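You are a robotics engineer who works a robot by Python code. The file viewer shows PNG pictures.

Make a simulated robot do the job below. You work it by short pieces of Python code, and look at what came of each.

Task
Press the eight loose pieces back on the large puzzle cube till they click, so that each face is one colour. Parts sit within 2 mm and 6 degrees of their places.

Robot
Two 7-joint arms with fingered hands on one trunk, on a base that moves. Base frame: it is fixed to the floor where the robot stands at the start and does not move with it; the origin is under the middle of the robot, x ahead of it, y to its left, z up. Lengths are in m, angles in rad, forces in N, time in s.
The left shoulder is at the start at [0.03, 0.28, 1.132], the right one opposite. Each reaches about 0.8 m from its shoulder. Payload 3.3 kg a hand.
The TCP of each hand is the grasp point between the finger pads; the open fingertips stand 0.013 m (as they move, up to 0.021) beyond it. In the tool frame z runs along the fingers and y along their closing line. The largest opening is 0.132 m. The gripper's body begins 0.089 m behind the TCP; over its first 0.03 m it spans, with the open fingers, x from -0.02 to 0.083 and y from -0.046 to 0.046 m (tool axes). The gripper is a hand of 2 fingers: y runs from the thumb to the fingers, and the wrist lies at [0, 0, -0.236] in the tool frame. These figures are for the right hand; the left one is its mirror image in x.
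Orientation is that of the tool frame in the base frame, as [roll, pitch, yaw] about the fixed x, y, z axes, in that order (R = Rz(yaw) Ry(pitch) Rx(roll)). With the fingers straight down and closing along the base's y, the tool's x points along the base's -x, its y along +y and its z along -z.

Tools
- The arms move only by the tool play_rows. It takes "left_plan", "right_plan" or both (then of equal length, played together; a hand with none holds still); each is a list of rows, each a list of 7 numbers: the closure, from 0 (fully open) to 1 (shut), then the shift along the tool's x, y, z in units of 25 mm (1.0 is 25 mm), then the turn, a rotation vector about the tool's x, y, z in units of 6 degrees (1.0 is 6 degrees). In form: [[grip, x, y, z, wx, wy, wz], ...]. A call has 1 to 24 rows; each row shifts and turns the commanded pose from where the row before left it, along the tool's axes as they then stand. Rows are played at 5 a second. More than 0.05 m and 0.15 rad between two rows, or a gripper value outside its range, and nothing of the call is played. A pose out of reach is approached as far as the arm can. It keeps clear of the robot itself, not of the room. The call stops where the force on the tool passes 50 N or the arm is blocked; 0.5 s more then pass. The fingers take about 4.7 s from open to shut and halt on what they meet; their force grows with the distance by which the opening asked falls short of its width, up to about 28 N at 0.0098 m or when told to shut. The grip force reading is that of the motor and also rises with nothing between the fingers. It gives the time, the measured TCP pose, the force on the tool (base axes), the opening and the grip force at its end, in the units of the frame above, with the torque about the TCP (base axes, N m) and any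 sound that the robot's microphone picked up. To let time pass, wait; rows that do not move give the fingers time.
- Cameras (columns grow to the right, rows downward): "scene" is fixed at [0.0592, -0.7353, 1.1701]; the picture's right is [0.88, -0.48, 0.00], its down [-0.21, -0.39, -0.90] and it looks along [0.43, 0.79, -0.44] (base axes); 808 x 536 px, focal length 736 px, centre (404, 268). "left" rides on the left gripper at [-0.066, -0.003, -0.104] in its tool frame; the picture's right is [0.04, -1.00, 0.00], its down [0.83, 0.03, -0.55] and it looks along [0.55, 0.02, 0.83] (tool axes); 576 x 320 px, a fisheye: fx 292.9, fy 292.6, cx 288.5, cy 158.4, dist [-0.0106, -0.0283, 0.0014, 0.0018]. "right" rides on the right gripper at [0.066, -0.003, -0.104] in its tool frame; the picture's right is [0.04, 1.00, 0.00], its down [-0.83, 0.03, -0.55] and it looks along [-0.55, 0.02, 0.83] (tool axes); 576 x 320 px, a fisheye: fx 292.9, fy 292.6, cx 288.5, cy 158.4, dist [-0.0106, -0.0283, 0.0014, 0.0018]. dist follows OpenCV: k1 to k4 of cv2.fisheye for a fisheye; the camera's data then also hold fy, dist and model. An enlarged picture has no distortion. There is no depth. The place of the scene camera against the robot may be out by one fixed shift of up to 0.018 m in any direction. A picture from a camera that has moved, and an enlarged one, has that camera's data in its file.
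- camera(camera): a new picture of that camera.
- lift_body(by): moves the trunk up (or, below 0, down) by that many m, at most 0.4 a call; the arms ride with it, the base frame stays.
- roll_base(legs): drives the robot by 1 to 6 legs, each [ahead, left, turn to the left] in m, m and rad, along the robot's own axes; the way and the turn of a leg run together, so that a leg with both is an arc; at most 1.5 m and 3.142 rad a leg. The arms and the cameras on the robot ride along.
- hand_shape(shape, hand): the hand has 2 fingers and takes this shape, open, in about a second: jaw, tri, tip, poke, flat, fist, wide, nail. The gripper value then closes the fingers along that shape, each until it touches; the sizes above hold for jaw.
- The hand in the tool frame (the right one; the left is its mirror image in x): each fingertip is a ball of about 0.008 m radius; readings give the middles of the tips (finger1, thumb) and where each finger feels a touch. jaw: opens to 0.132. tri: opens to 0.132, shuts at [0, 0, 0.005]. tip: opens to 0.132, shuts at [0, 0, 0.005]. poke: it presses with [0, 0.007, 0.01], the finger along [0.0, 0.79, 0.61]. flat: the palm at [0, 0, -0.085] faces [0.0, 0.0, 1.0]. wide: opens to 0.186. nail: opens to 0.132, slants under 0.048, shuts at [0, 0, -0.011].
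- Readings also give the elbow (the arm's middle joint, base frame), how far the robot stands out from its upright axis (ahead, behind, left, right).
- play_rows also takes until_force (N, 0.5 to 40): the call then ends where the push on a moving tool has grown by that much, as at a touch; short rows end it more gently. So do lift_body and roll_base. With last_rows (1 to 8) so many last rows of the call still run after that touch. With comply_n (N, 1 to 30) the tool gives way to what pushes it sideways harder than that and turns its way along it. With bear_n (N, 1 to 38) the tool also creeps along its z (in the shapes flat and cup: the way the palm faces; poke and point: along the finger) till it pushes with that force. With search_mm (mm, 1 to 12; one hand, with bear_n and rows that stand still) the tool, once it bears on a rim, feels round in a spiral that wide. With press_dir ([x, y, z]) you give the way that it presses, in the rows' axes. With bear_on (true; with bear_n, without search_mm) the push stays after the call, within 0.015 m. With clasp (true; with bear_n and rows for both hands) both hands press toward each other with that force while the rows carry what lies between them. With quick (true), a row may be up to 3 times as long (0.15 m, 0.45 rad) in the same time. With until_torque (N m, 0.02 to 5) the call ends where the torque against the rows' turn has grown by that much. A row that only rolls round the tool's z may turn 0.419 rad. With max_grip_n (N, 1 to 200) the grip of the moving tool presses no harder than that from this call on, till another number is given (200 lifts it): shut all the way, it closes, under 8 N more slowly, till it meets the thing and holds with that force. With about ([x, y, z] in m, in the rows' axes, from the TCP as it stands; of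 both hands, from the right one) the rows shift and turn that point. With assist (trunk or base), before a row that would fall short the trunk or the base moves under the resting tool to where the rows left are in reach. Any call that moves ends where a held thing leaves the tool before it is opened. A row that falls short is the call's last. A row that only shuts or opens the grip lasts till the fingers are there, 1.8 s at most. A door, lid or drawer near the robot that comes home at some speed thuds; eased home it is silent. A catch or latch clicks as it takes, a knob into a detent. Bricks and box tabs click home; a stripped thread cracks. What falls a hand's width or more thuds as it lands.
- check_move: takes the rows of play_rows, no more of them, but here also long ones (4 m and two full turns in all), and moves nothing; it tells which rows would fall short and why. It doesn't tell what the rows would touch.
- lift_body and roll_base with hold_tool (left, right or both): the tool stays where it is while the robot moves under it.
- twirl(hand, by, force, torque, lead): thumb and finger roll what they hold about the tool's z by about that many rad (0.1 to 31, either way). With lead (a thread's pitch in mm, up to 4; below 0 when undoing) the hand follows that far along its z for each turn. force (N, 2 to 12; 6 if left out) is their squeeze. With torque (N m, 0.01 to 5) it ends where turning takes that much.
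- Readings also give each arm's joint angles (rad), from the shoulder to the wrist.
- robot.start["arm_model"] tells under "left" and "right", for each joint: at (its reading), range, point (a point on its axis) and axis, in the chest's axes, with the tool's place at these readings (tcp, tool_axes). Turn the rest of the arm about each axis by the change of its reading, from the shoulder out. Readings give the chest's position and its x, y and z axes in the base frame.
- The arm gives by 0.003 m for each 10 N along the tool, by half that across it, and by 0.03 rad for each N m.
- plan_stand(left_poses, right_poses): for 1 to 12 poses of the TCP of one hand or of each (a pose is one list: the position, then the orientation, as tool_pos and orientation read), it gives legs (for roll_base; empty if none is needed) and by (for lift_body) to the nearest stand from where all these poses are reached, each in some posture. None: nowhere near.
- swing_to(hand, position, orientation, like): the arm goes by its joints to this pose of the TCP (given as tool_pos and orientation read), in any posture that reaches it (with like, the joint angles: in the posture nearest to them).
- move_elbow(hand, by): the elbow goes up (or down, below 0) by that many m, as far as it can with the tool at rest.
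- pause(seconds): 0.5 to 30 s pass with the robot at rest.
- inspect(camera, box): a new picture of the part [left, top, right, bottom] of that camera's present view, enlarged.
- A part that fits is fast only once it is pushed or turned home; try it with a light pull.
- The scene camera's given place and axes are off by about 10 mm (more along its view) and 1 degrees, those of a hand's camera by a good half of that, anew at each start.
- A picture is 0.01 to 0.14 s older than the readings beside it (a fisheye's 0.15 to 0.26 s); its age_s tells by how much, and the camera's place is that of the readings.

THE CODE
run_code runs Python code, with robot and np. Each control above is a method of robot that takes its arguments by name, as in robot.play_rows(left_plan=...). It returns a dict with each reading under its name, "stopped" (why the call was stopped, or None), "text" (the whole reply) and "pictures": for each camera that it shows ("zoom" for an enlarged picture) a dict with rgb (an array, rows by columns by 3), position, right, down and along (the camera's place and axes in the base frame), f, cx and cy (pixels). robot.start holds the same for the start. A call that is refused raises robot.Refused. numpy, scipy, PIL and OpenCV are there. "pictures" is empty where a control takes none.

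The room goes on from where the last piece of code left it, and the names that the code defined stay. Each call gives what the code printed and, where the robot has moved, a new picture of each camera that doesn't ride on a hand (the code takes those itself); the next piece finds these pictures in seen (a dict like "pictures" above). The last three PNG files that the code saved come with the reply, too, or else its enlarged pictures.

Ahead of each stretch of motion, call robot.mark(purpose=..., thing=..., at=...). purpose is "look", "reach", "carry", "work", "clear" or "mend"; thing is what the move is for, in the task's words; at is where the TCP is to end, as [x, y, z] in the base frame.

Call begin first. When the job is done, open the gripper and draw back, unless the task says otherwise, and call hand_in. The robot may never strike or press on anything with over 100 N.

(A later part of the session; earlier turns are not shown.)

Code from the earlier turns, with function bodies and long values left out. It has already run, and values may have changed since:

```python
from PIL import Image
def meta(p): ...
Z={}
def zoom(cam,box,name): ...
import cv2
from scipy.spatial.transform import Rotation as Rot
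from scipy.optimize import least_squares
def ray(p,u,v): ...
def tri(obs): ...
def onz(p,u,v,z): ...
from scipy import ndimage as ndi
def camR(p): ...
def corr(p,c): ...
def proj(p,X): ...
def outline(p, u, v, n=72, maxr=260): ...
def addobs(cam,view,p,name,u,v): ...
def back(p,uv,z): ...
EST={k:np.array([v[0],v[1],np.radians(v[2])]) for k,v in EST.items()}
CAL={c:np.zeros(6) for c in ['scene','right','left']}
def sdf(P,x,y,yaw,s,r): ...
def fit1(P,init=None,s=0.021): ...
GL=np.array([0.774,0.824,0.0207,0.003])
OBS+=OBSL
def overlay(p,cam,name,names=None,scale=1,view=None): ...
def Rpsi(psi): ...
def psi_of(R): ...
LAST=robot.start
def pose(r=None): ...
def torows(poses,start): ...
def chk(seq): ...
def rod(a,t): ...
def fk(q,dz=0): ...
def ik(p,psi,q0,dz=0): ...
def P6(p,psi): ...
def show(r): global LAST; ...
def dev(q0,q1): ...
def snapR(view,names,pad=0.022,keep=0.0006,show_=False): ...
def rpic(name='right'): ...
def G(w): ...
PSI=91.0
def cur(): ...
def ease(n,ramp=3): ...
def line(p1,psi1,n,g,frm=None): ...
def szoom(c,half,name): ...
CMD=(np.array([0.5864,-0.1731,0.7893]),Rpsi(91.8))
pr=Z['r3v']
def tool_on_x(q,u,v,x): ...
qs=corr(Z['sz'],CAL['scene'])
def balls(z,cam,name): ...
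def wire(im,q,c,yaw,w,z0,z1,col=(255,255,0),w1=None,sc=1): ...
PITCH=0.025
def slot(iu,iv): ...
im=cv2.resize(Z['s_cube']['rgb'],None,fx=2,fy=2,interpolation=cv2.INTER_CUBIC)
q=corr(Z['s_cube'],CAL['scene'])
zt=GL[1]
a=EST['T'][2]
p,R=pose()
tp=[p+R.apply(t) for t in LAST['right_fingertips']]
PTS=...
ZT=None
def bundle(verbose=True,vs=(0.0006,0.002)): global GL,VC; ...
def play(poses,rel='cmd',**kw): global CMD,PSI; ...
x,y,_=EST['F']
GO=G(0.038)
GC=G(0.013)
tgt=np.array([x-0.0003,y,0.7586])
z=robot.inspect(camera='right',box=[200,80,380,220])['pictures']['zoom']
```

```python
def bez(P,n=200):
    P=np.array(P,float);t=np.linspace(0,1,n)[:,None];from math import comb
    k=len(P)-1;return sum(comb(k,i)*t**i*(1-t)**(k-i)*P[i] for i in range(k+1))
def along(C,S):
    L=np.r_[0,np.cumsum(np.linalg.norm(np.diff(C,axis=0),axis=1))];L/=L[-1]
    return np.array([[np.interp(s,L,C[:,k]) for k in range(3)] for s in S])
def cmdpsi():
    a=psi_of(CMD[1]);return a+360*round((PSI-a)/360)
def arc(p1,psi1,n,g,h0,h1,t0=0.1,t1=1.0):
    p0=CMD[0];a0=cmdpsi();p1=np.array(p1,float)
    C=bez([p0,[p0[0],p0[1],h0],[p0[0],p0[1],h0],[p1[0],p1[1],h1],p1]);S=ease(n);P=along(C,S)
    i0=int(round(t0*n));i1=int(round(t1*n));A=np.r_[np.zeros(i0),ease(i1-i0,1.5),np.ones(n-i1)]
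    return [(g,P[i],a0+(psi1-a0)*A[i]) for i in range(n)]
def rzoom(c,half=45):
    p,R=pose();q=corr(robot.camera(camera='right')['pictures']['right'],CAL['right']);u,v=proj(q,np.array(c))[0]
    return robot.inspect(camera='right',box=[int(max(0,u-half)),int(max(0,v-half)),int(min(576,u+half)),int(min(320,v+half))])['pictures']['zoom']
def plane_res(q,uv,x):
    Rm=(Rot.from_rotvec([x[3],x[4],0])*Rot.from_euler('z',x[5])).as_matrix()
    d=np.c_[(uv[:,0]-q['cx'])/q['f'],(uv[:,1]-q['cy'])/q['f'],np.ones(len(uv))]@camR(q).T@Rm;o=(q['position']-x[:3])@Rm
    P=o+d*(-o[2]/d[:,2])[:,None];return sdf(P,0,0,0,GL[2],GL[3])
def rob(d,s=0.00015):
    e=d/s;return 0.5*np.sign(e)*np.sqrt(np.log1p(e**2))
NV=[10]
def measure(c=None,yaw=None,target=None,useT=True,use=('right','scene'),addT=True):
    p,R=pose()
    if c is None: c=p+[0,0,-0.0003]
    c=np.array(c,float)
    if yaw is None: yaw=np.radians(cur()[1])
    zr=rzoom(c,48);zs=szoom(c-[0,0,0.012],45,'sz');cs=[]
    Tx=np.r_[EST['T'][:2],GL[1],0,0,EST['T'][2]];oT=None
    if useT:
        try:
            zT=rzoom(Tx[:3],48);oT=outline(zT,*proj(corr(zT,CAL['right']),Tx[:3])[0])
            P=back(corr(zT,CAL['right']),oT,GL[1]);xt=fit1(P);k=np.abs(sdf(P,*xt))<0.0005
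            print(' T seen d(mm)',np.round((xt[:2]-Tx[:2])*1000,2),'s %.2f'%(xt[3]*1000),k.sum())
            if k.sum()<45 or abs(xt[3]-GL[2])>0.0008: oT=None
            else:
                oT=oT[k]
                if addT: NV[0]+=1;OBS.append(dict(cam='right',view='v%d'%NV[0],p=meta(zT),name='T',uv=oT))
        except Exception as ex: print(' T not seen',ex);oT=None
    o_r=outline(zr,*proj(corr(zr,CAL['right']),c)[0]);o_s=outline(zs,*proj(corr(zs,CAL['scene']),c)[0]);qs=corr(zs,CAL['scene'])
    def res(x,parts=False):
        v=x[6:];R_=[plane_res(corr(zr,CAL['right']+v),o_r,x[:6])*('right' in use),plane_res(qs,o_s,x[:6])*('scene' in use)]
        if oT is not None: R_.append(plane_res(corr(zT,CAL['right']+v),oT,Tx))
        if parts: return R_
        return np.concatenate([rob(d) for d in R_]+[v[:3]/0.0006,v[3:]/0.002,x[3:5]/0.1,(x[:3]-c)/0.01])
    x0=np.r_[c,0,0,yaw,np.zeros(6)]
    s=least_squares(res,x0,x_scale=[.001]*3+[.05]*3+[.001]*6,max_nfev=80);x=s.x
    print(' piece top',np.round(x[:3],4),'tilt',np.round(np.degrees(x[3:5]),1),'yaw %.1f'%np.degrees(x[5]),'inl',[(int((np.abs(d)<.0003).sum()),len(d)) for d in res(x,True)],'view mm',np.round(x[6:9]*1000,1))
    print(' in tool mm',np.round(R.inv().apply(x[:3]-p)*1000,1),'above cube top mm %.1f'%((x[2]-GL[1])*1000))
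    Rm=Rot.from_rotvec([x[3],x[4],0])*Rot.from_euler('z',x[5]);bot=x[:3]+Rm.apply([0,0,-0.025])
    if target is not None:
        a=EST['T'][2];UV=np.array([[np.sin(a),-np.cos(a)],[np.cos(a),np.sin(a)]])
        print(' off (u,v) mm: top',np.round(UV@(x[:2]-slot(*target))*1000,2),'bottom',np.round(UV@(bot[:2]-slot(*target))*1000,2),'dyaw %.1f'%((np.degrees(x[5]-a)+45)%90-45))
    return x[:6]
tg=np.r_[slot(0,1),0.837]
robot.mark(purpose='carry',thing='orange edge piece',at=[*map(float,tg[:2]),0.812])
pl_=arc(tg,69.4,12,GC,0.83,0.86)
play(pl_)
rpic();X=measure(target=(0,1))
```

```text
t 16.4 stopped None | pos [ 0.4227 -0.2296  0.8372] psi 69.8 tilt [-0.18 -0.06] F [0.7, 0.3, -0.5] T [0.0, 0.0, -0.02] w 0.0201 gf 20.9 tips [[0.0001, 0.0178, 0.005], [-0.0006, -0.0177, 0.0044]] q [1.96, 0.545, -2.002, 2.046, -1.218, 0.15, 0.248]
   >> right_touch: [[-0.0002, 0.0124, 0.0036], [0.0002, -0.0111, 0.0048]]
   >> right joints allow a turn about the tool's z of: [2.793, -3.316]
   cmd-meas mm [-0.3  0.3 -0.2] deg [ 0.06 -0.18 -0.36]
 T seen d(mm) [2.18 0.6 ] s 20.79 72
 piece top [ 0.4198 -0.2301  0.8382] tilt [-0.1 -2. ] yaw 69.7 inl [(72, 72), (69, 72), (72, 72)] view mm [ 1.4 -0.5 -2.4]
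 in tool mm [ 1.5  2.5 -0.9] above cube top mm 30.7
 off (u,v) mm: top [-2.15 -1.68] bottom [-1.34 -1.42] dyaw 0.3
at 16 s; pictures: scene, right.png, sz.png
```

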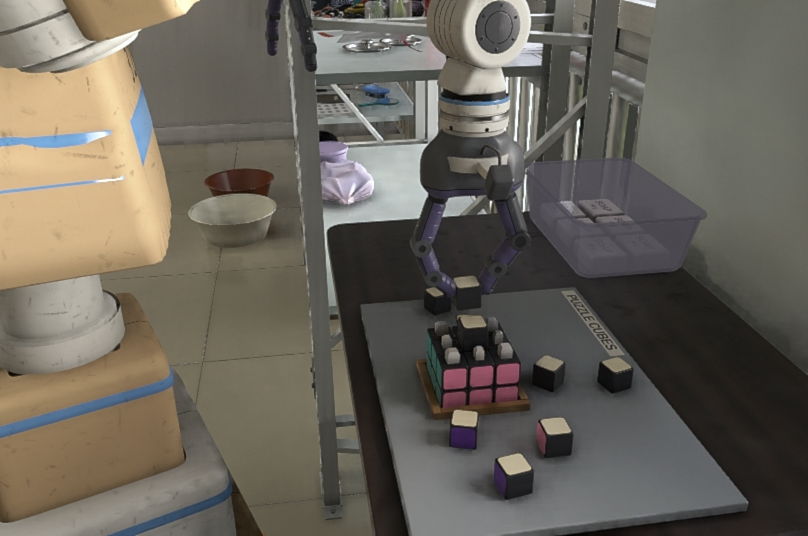

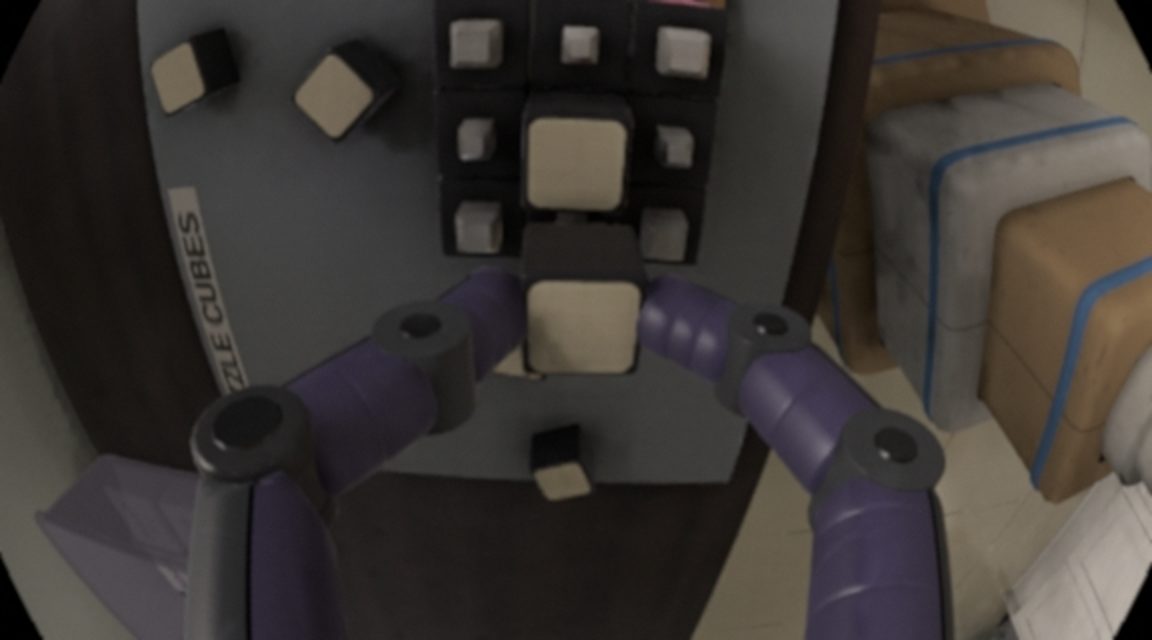

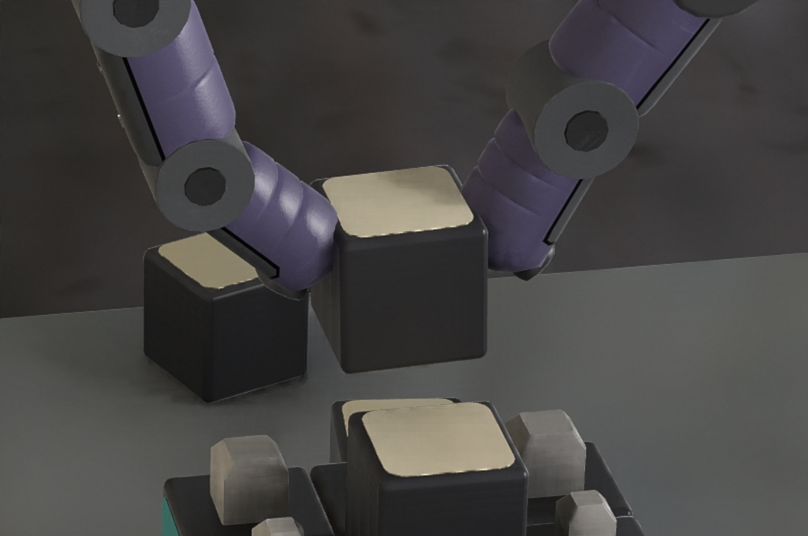

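```python
def snapR(view,names,keep=0.0005):
    p=robot.camera(camera='right')['pictures']['right'];q=corr(p,CAL['right']);Z[view]=p;out={}
    for n in names:
        zt=GL[1] if n[0]=='T' else GL[0];c=np.array([*EST[n][:2],zt]);cu=proj(q,c)[0]
        if not(15<cu[0]<561 and 15<cu[1]<305): continue
        z=rzoom(c,48);zq=corr(z,CAL['right']);out[n]=z
        o=outline(z,*proj(zq,c)[0])
        if len(o)<30: continue
        P=back(zq,o,zt);x=fit1(P);k=np.abs(sdf(P,*x))<keep
        ok=k.sum()>50 and abs(x[3]-GL[2])<0.001
        print(n,'d(mm)',np.round((x[:2]-EST[n][:2])*1000,2),'dyaw %.1f'%((np.degrees(x[2]-EST[n][2])+45)%90-45),'s %.2f'%(x[3]*1000),k.sum(),'' if ok else 'REJECT')
        if ok: OBS.append(dict(cam='right',view=view,p=meta(z),name=n,uv=o[k]))
    return out
snapR('v11',list('DEG'));bundle(vs=(0.0015,0.004))
def RM(x): return Rot.from_rotvec([x[3],x[4],0])*Rot.from_euler('z',x[5])
def drawbox(im,q,x,col=(255,255,0),w=0.0247):
    sq=np.array([[1,1,0],[1,-1,0],[-1,-1,0],[-1,1,0.]])*w/2;A=proj(q,x[:3]+RM(x).apply(sq-[0,0,.0003]));B=proj(q,x[:3]+RM(x).apply(sq-[0,0,.025]))
    L=lambda a,b:cv2.line(im,tuple(np.round((a-.5)*16).astype(int).tolist()),tuple(np.round((b-.5)*16).astype(int).tolist()),col,1,cv2.LINE_AA,4)
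    for i in range(4): L(A[i],A[i-1]);L(B[i],B[i-1]);L(A[i],B[i])
def measure(c=None,yaw=None,target=None,useT=True,use=('right','scene'),draw=True):
    global VW
    p,R=pose()
    if c is None: c=p+VW+[0,0,-0.0003]
    c=np.array(c,float)
    if yaw is None: yaw=np.radians(cur()[1])
    zr=rzoom(c,48);zs=szoom(c-[0,0,0.018],45,'sz')
    Tx=np.r_[EST['T'][:2],GL[1],0,0,EST['T'][2]];oT=None
    if useT:
        try:
            zT=rzoom(Tx[:3],48);oT=outline(zT,*proj(corr(zT,CAL['right']),Tx[:3]-VW)[0])
            P=back(corr(zT,CAL['right']),oT,GL[1]);xt=fit1(P);k=np.abs(sdf(P,*xt))<0.0005
            if k.sum()<45 or abs(xt[3]-GL[2])>0.001: oT=None;print(' T not usable',k.sum(),xt[3])
            else: oT=oT[k]
        except Exception as ex: print(' T not seen');oT=None
    o_r=outline(zr,*proj(corr(zr,CAL['right']),c-VW)[0]);o_s=outline(zs,*proj(corr(zs,CAL['scene']),c)[0]);qs=corr(zs,CAL['scene'])
    def res(x,parts=False):
        v=x[6:];R_=[]
        if 'right' in use: R_.append(plane_res(corr(zr,CAL['right']+v),o_r,x[:6]))
        if 'scene' in use: R_.append(plane_res(qs,o_s,x[:6]))
        if oT is not None: R_.append(plane_res(corr(zT,CAL['right']+v),oT,Tx))
        if parts: return R_
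        return np.concatenate([rob(d,SC) for d in R_]+[v[:3]/0.0015,v[3:]/0.004,x[3:5]/0.1,(x[:3]-c)/0.01])
    x=np.r_[c,0,0,yaw,camR(zr).T@VW,np.zeros(3)]
    for SC in (0.0006,0.00015): x=least_squares(res,x,x_scale=[.001]*3+[.05]*3+[.001]*6,max_nfev=60).x
    vw=camR(zr)@x[6:9]+np.cross(camR(zr)@x[9:12],p-zr['position'])
    if oT is not None or len(use)==2: VW=vw
    print(' piece top',np.round(x[:3],4),'tilt',np.round(np.degrees(x[3:5]),1),'yaw %.1f'%np.degrees(x[5]),'inl',[(int((np.abs(d)<.0003).sum()),len(d)) for d in res(x,True)],'hand true-read mm',np.round(vw*1000,1))
    print(' in tool mm',np.round(R.inv().apply(x[:3]-p-vw)*1000,1),'above cube top mm %.1f'%((x[2]-GL[1])*1000))
    bot=x[:3]+RM(x).apply([0,0,-0.025])
    if target is not None:
        print(' off (u,v) mm: top',np.round(UV()@(x[:2]-slot(*target))*1000,2),'bottom',np.round(UV()@(bot[:2]-slot(*target))*1000,2),'dyaw %.1f'%((np.degrees(x[5]-EST['T'][2])+45)%90-45))
    a=np.clip(zs['rgb']*1.4,0,255).astype(np.uint8);b=np.clip(zr['rgb']*1.6,0,255).astype(np.uint8)
    if draw: drawbox(a,qs,x);drawbox(b,corr(zr,CAL['right']+x[6:]),x)
    Image.fromarray(np.hstack([a,b[20:556]])).save('sz.png')
    return x[:6]
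def UV():
    a=EST['T'][2];return np.array([[np.sin(a),-np.cos(a)],[np.cos(a),np.sin(a)]])
VW=np.zeros(3)
X=measure(target=(0,1),use=('right',));X=measure(target=(0,1))
```

```text
D d(mm) [1.57 1.08] dyaw 0.2 s 20.85 72 
E d(mm) [1.18 1.38] dyaw -0.1 s 21.04 72 
G d(mm) [ 1.95 -0.28] dyaw -0.1 s 21.02 72 
GL [0.7575 0.8073 0.0212 0.0033] [0.0013 0.0012 0.0001 0.0001] cost 54.839411450532424 16
A [ 0.3638 -0.387 ] 78.9 [1.   0.95]
B [ 0.3626 -0.3174] 50.7 [0.89 0.87]
C [ 0.4241 -0.3657] 69.4 [0.96 0.89]
D [ 0.4833 -0.286 ] 22.0 [0.86 0.85]
E [ 0.5377 -0.3211] 84.7 [0.98 0.91]
F [ 0.5888 -0.1734] 1.5 [0.96 1.03]
G [ 0.4693 -0.1009] 0.8 [0.83 1.02]
H [ 0.4614 -0.1748] 62.3 [0.79 0.89]
T [ 0.4138 -0.2524] 69.4 [0.79 0.82]
scene [ 0.0074  0.018  -0.0028  0.0101  0.0079  0.0119] [0.0022 0.0011 0.0025 0.0007 0.0028 0.0015]
right [-0.001  -0.0027  0.008   0.0099 -0.0024 -0.0002] [0.0006 0.0005 0.0013 0.002  0.0025 0.003 ]
left [ 0.0023 -0.0005 -0.0024  0.0033 -0.0013 -0.0011] [0.0023 0.0025 0.0027 0.0048 0.0041 0.0041]
r1v [-0.0007  0.0003  0.001   0.0018  0.0013 -0.0006]
r2v [ 0.0003  0.0004 -0.0004  0.0001  0.0002  0.0016]
r3v [-0.0003  0.0002  0.0014 -0.0008 -0.0026 -0.0021]
v11 [ 0.0016  0.     -0.0015  0.002   0.0016  0.0003]
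 piece top [ 0.4199 -0.2293  0.8378] tilt [ 0.3 -1.6] yaw 69.9 inl [(68, 72), (72, 72)] hand true-read mm [-2.1 -0.6  1.7]
 in tool mm [-0.6  0.9  1.2] above cube top mm 30.4
 off (u,v) mm: top [-2.43 -1.25] bottom [-1.81 -0.89] dyaw 0.5
 piece top [ 0.4201 -0.2297  0.838 ] tilt [-0.  -2.1] yaw 69.7 inl [(72, 72), (71, 72), (72, 72)] hand true-read mm [-1.9 -0.7  1.8]
 in tool mm [-0.4  0.8  1. ] above cube top mm 30.7
 off (u,v) mm: top [-2.13 -1.49] bottom [-1.28 -1.18] dyaw 0.3
at 16 s; pictures: sz.png
```

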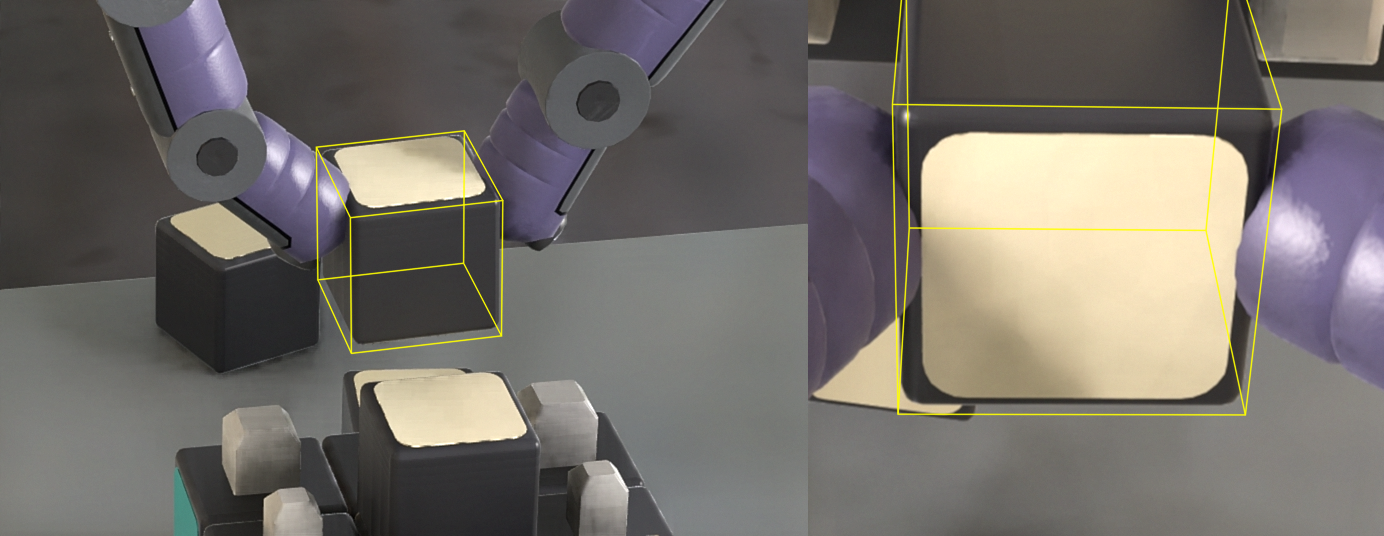

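```python
def aligned(X,target,above,off=(0,0),kt=1.0):
    # commanded pose that brings the held piece upright over the slot
    p,R=pose();dy=((X[5]-EST['T'][2])+np.pi/4)%(np.pi/2)-np.pi/4
    dR=Rot.from_euler('z',-dy)*Rot.from_rotvec([-X[3]*kt,-X[4]*kt,0])
    goal=np.r_[slot(*target)+UV().T@np.array(off),GL[1]+above]
    pt=p+VW;pn=goal+dR.apply(pt-X[:3])
    return CMD[0]+(pn-pt),dR*CMD[1]
p1,R1=aligned(X,(0,1),0.0135,(0,0.0003))
up=lambda h:np.array([0,0,h])
play([(GC,p1+up(h),R1) for h in (0.0155,0.0125,0.0085,0.004,0.0)],until_force=4)
X=measure(target=(0,1))
```

```text
t 17.8 stopped None | pos [ 0.4252 -0.2276  0.8197] psi 69.3 tilt [-2.26  0.43] F [0.4, -0.3, -0.1] T [0.0, -0.02, 0.04] w 0.0201 gf 20.5 tips [[0.0001, 0.0178, 0.005], [-0.0006, -0.0177, 0.0044]] q [1.909, 0.529, -2.018, 1.976, -1.201, 0.154, 0.202]
   >> right_touch: [[0.0003, 0.0129, 0.0042], [0.0004, -0.0106, 0.0043]]
   >> right joints allow a turn about the tool's z of: [2.793, -3.316]
   cmd-meas mm [-0.1 -0.8  0.1] deg [-0.41 -0.2  -0.17]
 piece top [ 0.4243 -0.2266  0.8208] tilt [0.4 0.1] yaw 69.6 inl [(71, 72), (72, 72), (72, 72)] hand true-read mm [-1.3  0.3  1.6]
 in tool mm [-0.8 -0.2  0.5] above cube top mm 13.5
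 off (u,v) mm: top [0.73 2.83] bottom [0.6  2.98] dyaw 0.2
at 18 s; pictures: scene, sz.png
```

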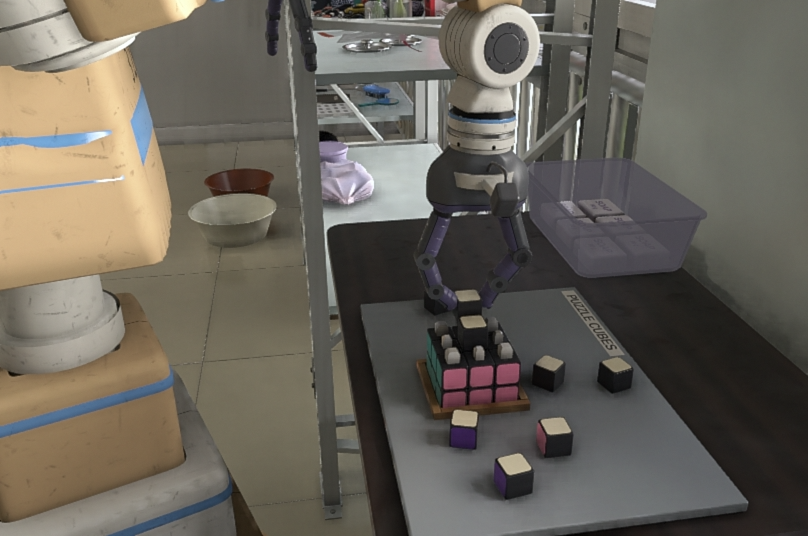

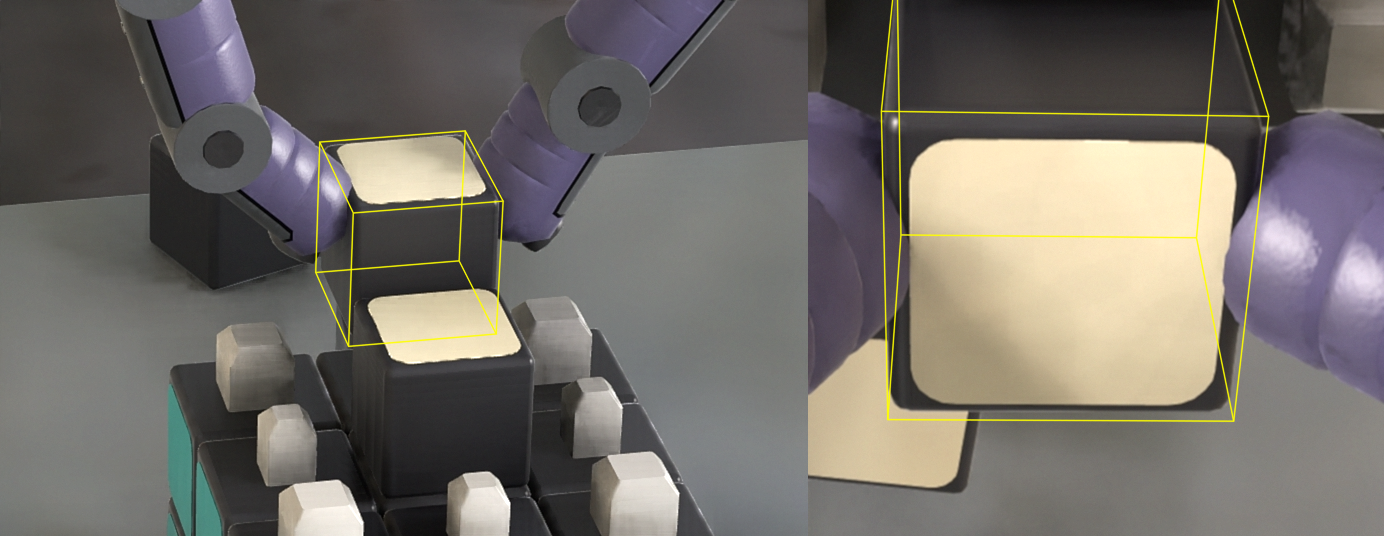

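```python
r=robot.camera(camera='right');print(r['text'],list(r.keys()));pp=r['pictures']['right'];p,R=pose();print(R.inv().apply(pp['position']-p))
p1,R1=aligned(X,(0,1),0.0128,(0,0.0),kt=0)
play([(GC,p1,CMD[1]),(GC,p1-up(0.001),CMD[1]),(GC,p1-up(0.003),CMD[1])],until_force=3)
X=measure(target=(0,1))
```

```text
taken ['stopped', 'text', 'taken', 'pictures']
[ 0.06633066 -0.00306291 -0.10324036]
t 18.8 stopped None | pos [ 0.4228 -0.2305  0.8147] psi 69.3 tilt [-2.26  0.43] F [-0.5, 0.7, 0.1] T [0.0, -0.01, 0.0] w 0.0201 gf 20.7 tips [[0.0001, 0.0178, 0.005], [-0.0006, -0.0177, 0.0044]] q [1.901, 0.538, -2.023, 1.983, -1.196, 0.14, 0.199]
   >> right_touch: [[-0.0003, 0.0123, 0.0041], [0.0004, -0.0114, 0.0039]]
   >> right joints allow a turn about the tool's z of: [2.793, -3.316]
   cmd-meas mm [ 0.6 -0.3  1.4] deg [-0.41 -0.2  -0.17]
 piece top [ 0.4224 -0.2291  0.8165] tilt [ 1.1 -0.1] yaw 69.7 inl [(71, 72), (71, 72), (72, 72)] hand true-read mm [-0.1  0.8  2.3]
 in tool mm [-0.6  0.5  0.4] above cube top mm 9.2
 off (u,v) mm: top [-0.19 -0.12] bottom [-0.32  0.35] dyaw 0.3
at 19 s; pictures: scene, sz.png
```

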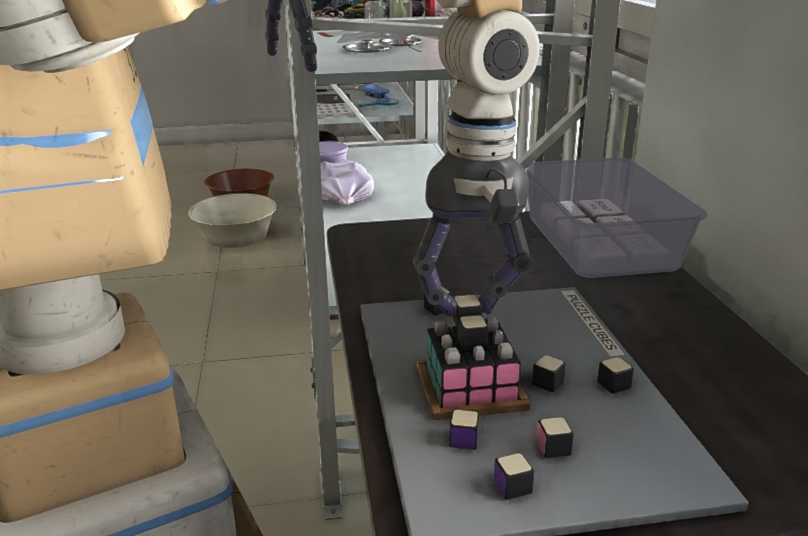

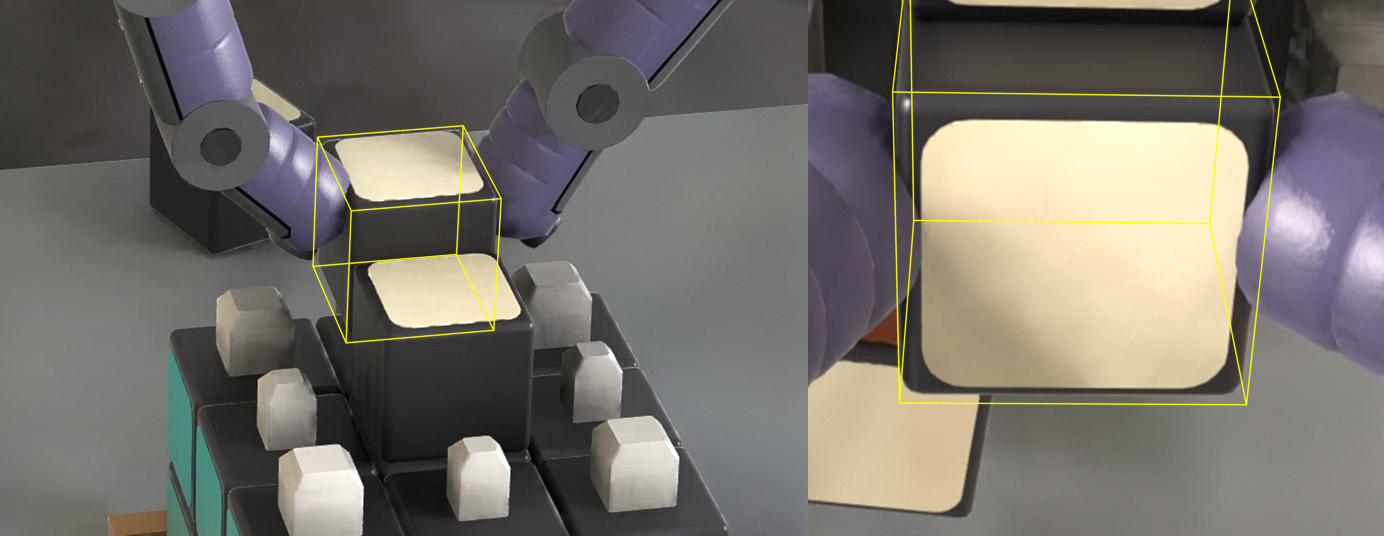

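```python
robot.mark(purpose='work',thing='orange edge piece',at=[*map(float,slot(0,1)),0.806])
p1,R1=CMD
play([(GC,p1-up(h),R1) for h in (0.002,0.0045,0.007,0.009,0.0105,0.012)],until_force=18)
X=measure(target=(0,1),draw=False)
```

```text
t 20.2 stopped None | pos [ 0.4241 -0.2298  0.8059] psi 69.3 tilt [-2.26  0.43] F [1.1, 0.3, 3.3] T [0.0, 0.02, 0.01] w 0.0204 gf 20.5 tips [[-0.0008, 0.0183, 0.005], [0.0004, -0.0157, 0.004]] q [1.874, 0.531, -2.032, 1.967, -1.183, 0.117, 0.19]
   >> right_touch: [[-0.0003, 0.0127, 0.004], [0.0002, -0.0105, 0.0039]]
   >> right joints allow a turn about the tool's z of: [2.793, -3.316]
   >> heard: snap
   cmd-meas mm [-0.7 -1.  -1.8] deg [-0.41 -0.2  -0.17]
 piece top [ 0.4227 -0.2287  0.8074] tilt [0.6 0. ] yaw 69.7 inl [(72, 72), (71, 72), (72, 72)] hand true-read mm [-1.1 -0.4  1.6]
 in tool mm [-1.3  0.9  0.1] above cube top mm 0.1
 off (u,v) mm: top [-0.07  0.3 ] bottom [-0.16  0.54] dyaw 0.3
at 20 s; pictures: scene, sz.png
```

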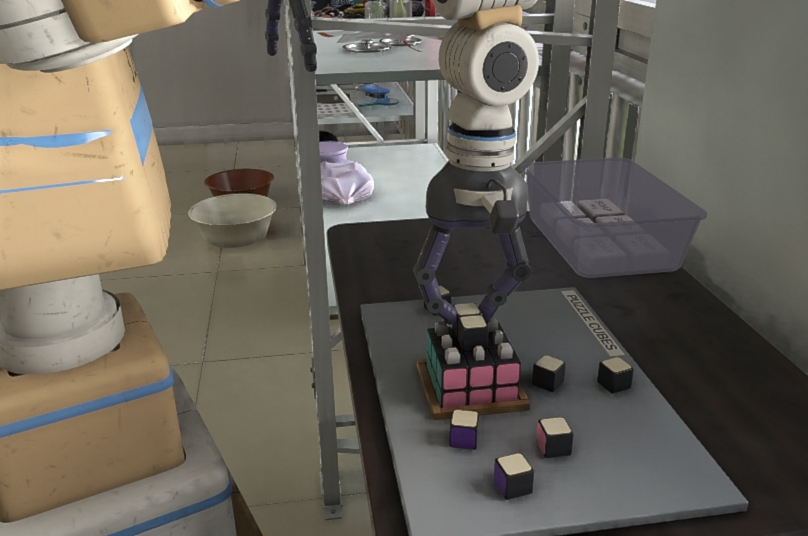

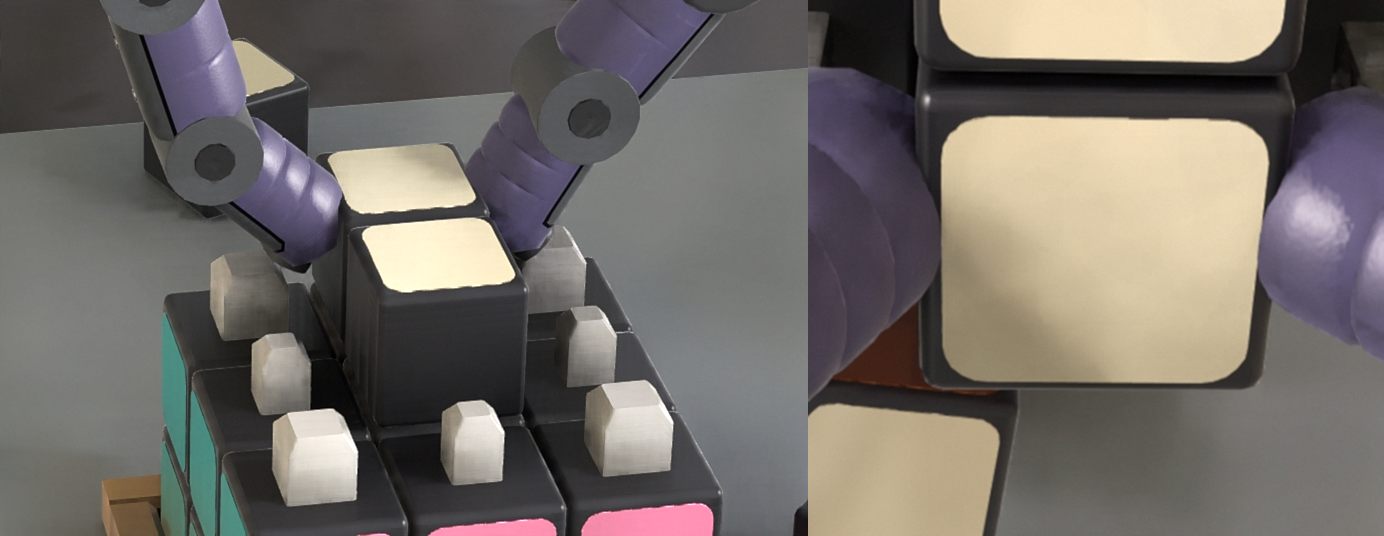

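```python
p1,R1=CMD
play([(GC,p1+up(h),R1) for h in (0.002,0.0038,0.0038,0.0038)])
X=measure(c=np.r_[slot(0,1),GL[1]],target=(0,1),draw=False)
def checkT():
    z=szoom(np.r_[EST['T'][:2],GL[1]-0.015],45,'tmp');q=corr(z,CAL['scene']);o=outline(z,*proj(q,np.r_[EST['T'][:2],GL[1]])[0]);P=back(q,o,GL[1]);x=fit1(P)
    print(' centre sticker moved mm',np.round((x[:2]-EST['T'][:2])*1000,2),'dyaw %.2f'%((np.degrees(x[2]-EST['T'][2])+45)%90-45),'s',round(x[3]*1000,2),(np.abs(sdf(P,*x))<.0004).sum());return x
checkT()
```

```text
t 21.1 stopped None | pos [ 0.424  -0.2296  0.8079] psi 69.3 tilt [-2.26  0.43] F [0.7, 0.4, 0.0] T [0.0, -0.02, -0.01] w 0.0206 gf 22.5 tips [[-0.0008, 0.0183, 0.005], [0.0, -0.0176, 0.0035]] q [1.88, 0.534, -2.028, 1.976, -1.187, 0.119, 0.195]
   >> right_mean force: [-0.07, 0.04, -0.91]
   >> right_touch: [[-0.0001, 0.013, 0.0039], [-0.0001, -0.0111, 0.0042]]
   >> right joints allow a turn about the tool's z of: [2.793, -3.316]
   cmd-meas mm [-0.6 -1.2  0. ] deg [-0.41 -0.2  -0.17]
 piece top [ 0.4227 -0.2288  0.808 ] tilt [1.5 0. ] yaw 69.8 inl [(70, 72), (71, 72), (72, 72)] hand true-read mm [-0.8  0.4 -0.3]
 in tool mm [-0.2  0.6 -0.4] above cube top mm 0.6
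 off (u,v) mm: top [0.02 0.21] bottom [-0.22  0.81] dyaw 0.4
 centre sticker moved mm [0.29 0.21] dyaw 0.52 s 22.0 66
at 21 s; pictures: scene, sz.png, tmp.png
```

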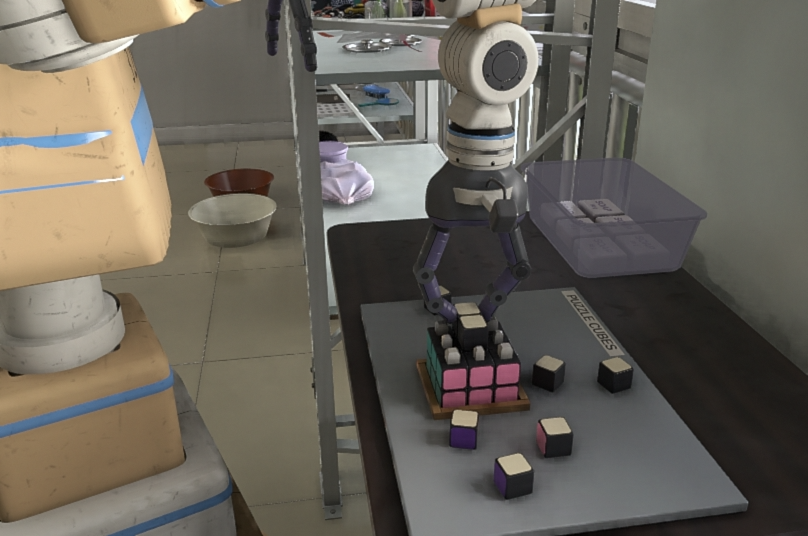

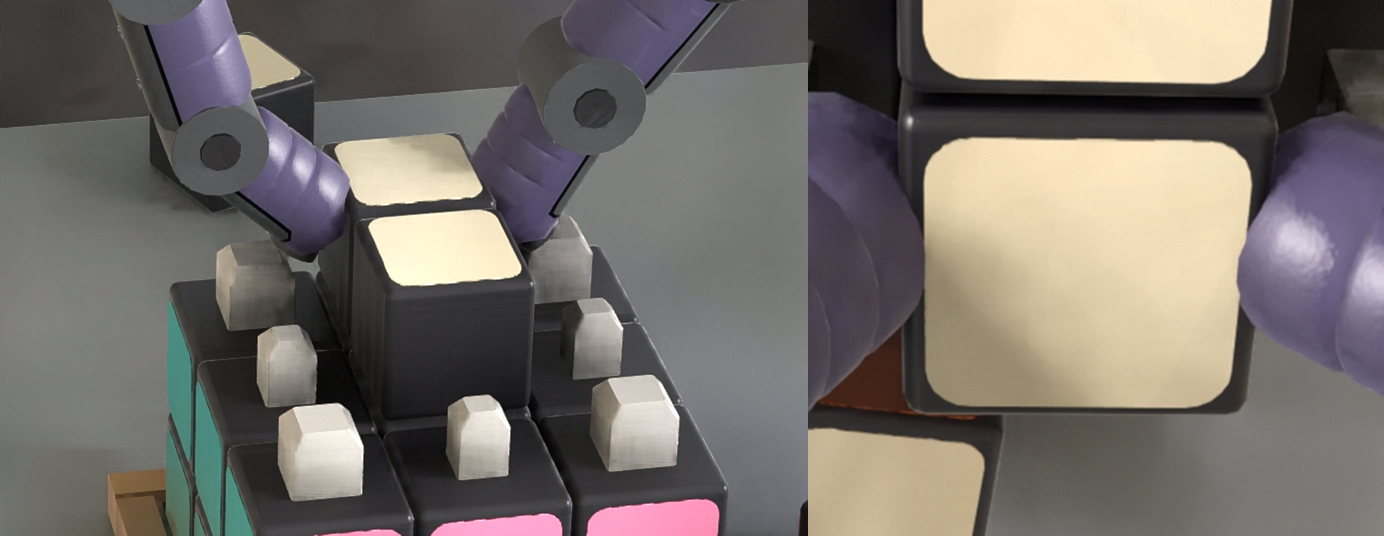

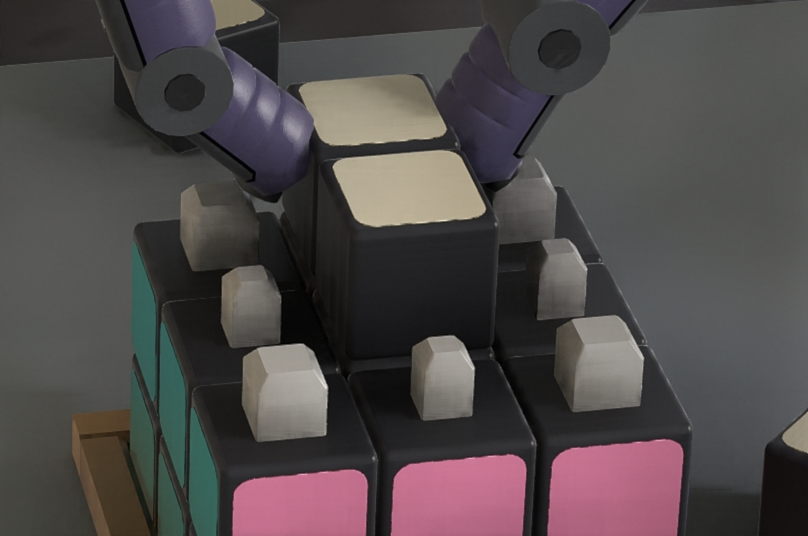

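```python
GO=G(0.034)
x,y,_=EST['D']
robot.mark(purpose='clear',thing='orange edge piece',at=[*map(float,CMD[0][:2]),0.83])
play([(GO,CMD[0],CMD[1])])
robot.mark(purpose='reach',thing='pink edge piece',at=[float(x),float(y),0.758])
pl_=arc([x+0.002,y-0.001,0.786],202,23,GO,0.86,0.88,t0=0.15,t1=0.96)
for g,p,a in pl_: print(np.round(p,3),round(a))
```

```text
t 22.4 stopped None | pos [ 0.424  -0.2296  0.8081] psi 69.3 tilt [-2.26  0.43] F [-0.1, 0.5, -0.8] T [-0.01, 0.03, 0.02] w 0.0366 gf 0.0 tips [[0.0001, 0.0246, 0.0046], [-0.0005, -0.028, 0.0044]] q [1.88, 0.534, -2.028, 1.974, -1.187, 0.119, 0.194]
   >> right_mean force: [0.29, 0.24, 0.06]
   >> right joints allow a turn about the tool's z of: [2.793, -3.316]
   cmd-meas mm [-0.6 -1.2 -0.2] deg [-0.41 -0.2  -0.17]
[ 0.423 -0.231  0.81 ] 69
[ 0.423 -0.231  0.814] 69
[ 0.423 -0.231  0.821] 69
[ 0.424 -0.231  0.829] 72
[ 0.425 -0.232  0.838] 80
[ 0.427 -0.234  0.845] 87
[ 0.431 -0.238  0.852] 95
[ 0.436 -0.243  0.855] 102
[ 0.442 -0.248  0.857] 110
[ 0.449 -0.254  0.857] 117
[ 0.455 -0.259  0.855] 125
[ 0.46  -0.264  0.852] 132
[ 0.466 -0.269  0.848] 140
[ 0.47  -0.274  0.843] 147
[ 0.475 -0.277  0.837] 155
[ 0.478 -0.28   0.83 ] 162
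[ 0.481 -0.283  0.823] 170
[ 0.483 -0.285  0.815] 177
[ 0.484 -0.286  0.807] 185
[ 0.485 -0.287  0.798] 192
[ 0.485 -0.287  0.792] 200
[ 0.485 -0.287  0.787] 202
[ 0.485 -0.287  0.786] 202
at 22 s; pictures: scene
```

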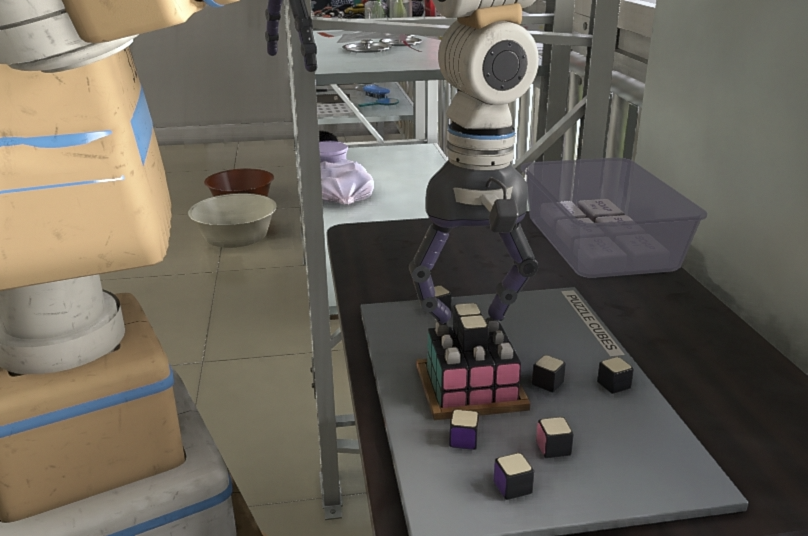

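```python
def outline(p,u,v,n=72,maxr=300):
    g=p['rgb'].astype(float); g=ndi.gaussian_filter(g[...,0]*0.4+g[...,1]*0.6,0.6);out=[]
    c0=ndi.map_coordinates(g,[[v-.5],[u-.5]],order=1)[0]
    for a in np.linspace(0,2*np.pi,n,endpoint=False):
        t=np.arange(0,maxr,0.25);uu=u+t*np.cos(a);vv=v+t*np.sin(a)
        ok=(uu>1)&(vv>1)&(uu<g.shape[1]-1)&(vv<g.shape[0]-1)
        t=t[ok];s=ndi.map_coordinates(g,[vv[ok]-.5,uu[ok]-.5],order=1)
        idx=np.where(s<0.62*c0)[0]
        if len(idx)==0 or idx[0]<4: continue
        i=idx[0];tt=t[i-1]+0.25*(s[i-1]-0.62*c0)/(s[i-1]-s[i]);out.append((u+tt*np.cos(a),v+tt*np.sin(a)))
    return np.array(out)
def sticker_scene(c,half=45):
    z=szoom(np.array(c)-[0,0,0.015],half,'tmp');q=corr(z,CAL['scene']);o=outline(z,*proj(q,np.array(c))[0]);P=back(q,o,c[2]);x=fit1(P)
    return x,(np.abs(sdf(P,*x))<.0004).sum()
checkT()
x_,n_=sticker_scene(np.r_[slot(0,1),GL[1]]);print((x_[:2]-slot(0,1))*1000,n_)
play(pl_)
rpic();_=snapR('v12',list('DTHEC'))
szoom([0.47,-0.28,0.79],60,'sz')
```

```text
centre sticker moved mm [ 0.24 -0.35] dyaw -0.67 s 21.33 72
[ 0.54476617 -0.20108299] 72
t 27.4 stopped None | pos [ 0.4852 -0.2875  0.785 ] psi -157.9 tilt [-0.09 -0.07] F [-0.9, 0.4, 1.1] T [0.04, 0.02, -0.02] w 0.0351 gf 0.1 tips [[0.0001, 0.0246, 0.0046], [-0.0009, -0.0247, 0.0049]] q [1.909, 0.55, -2.243, 1.698, -1.03, 0.182, -2.414]
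   >> right joints allow a turn about the tool's z of: [5.585, -0.698]
   cmd-meas mm [0.1 0.5 1. ] deg [ 0.07 -0.09 -0.06]
D d(mm) [1.34 1.93] dyaw 0.1 s 20.77 72 
T d(mm) [ 3.51 -0.24] dyaw -1.4 s 19.20 36 REJECT
H d(mm) [1.58 0.8 ] dyaw -0.1 s 21.04 72 
E d(mm) [0.65 2.33] dyaw -0.1 s 20.73 72 
C d(mm) [1.8  2.84] dyaw -0.1 s 20.90 72
at 27 s; pictures: scene, tmp.png, right.png, sz.png
```

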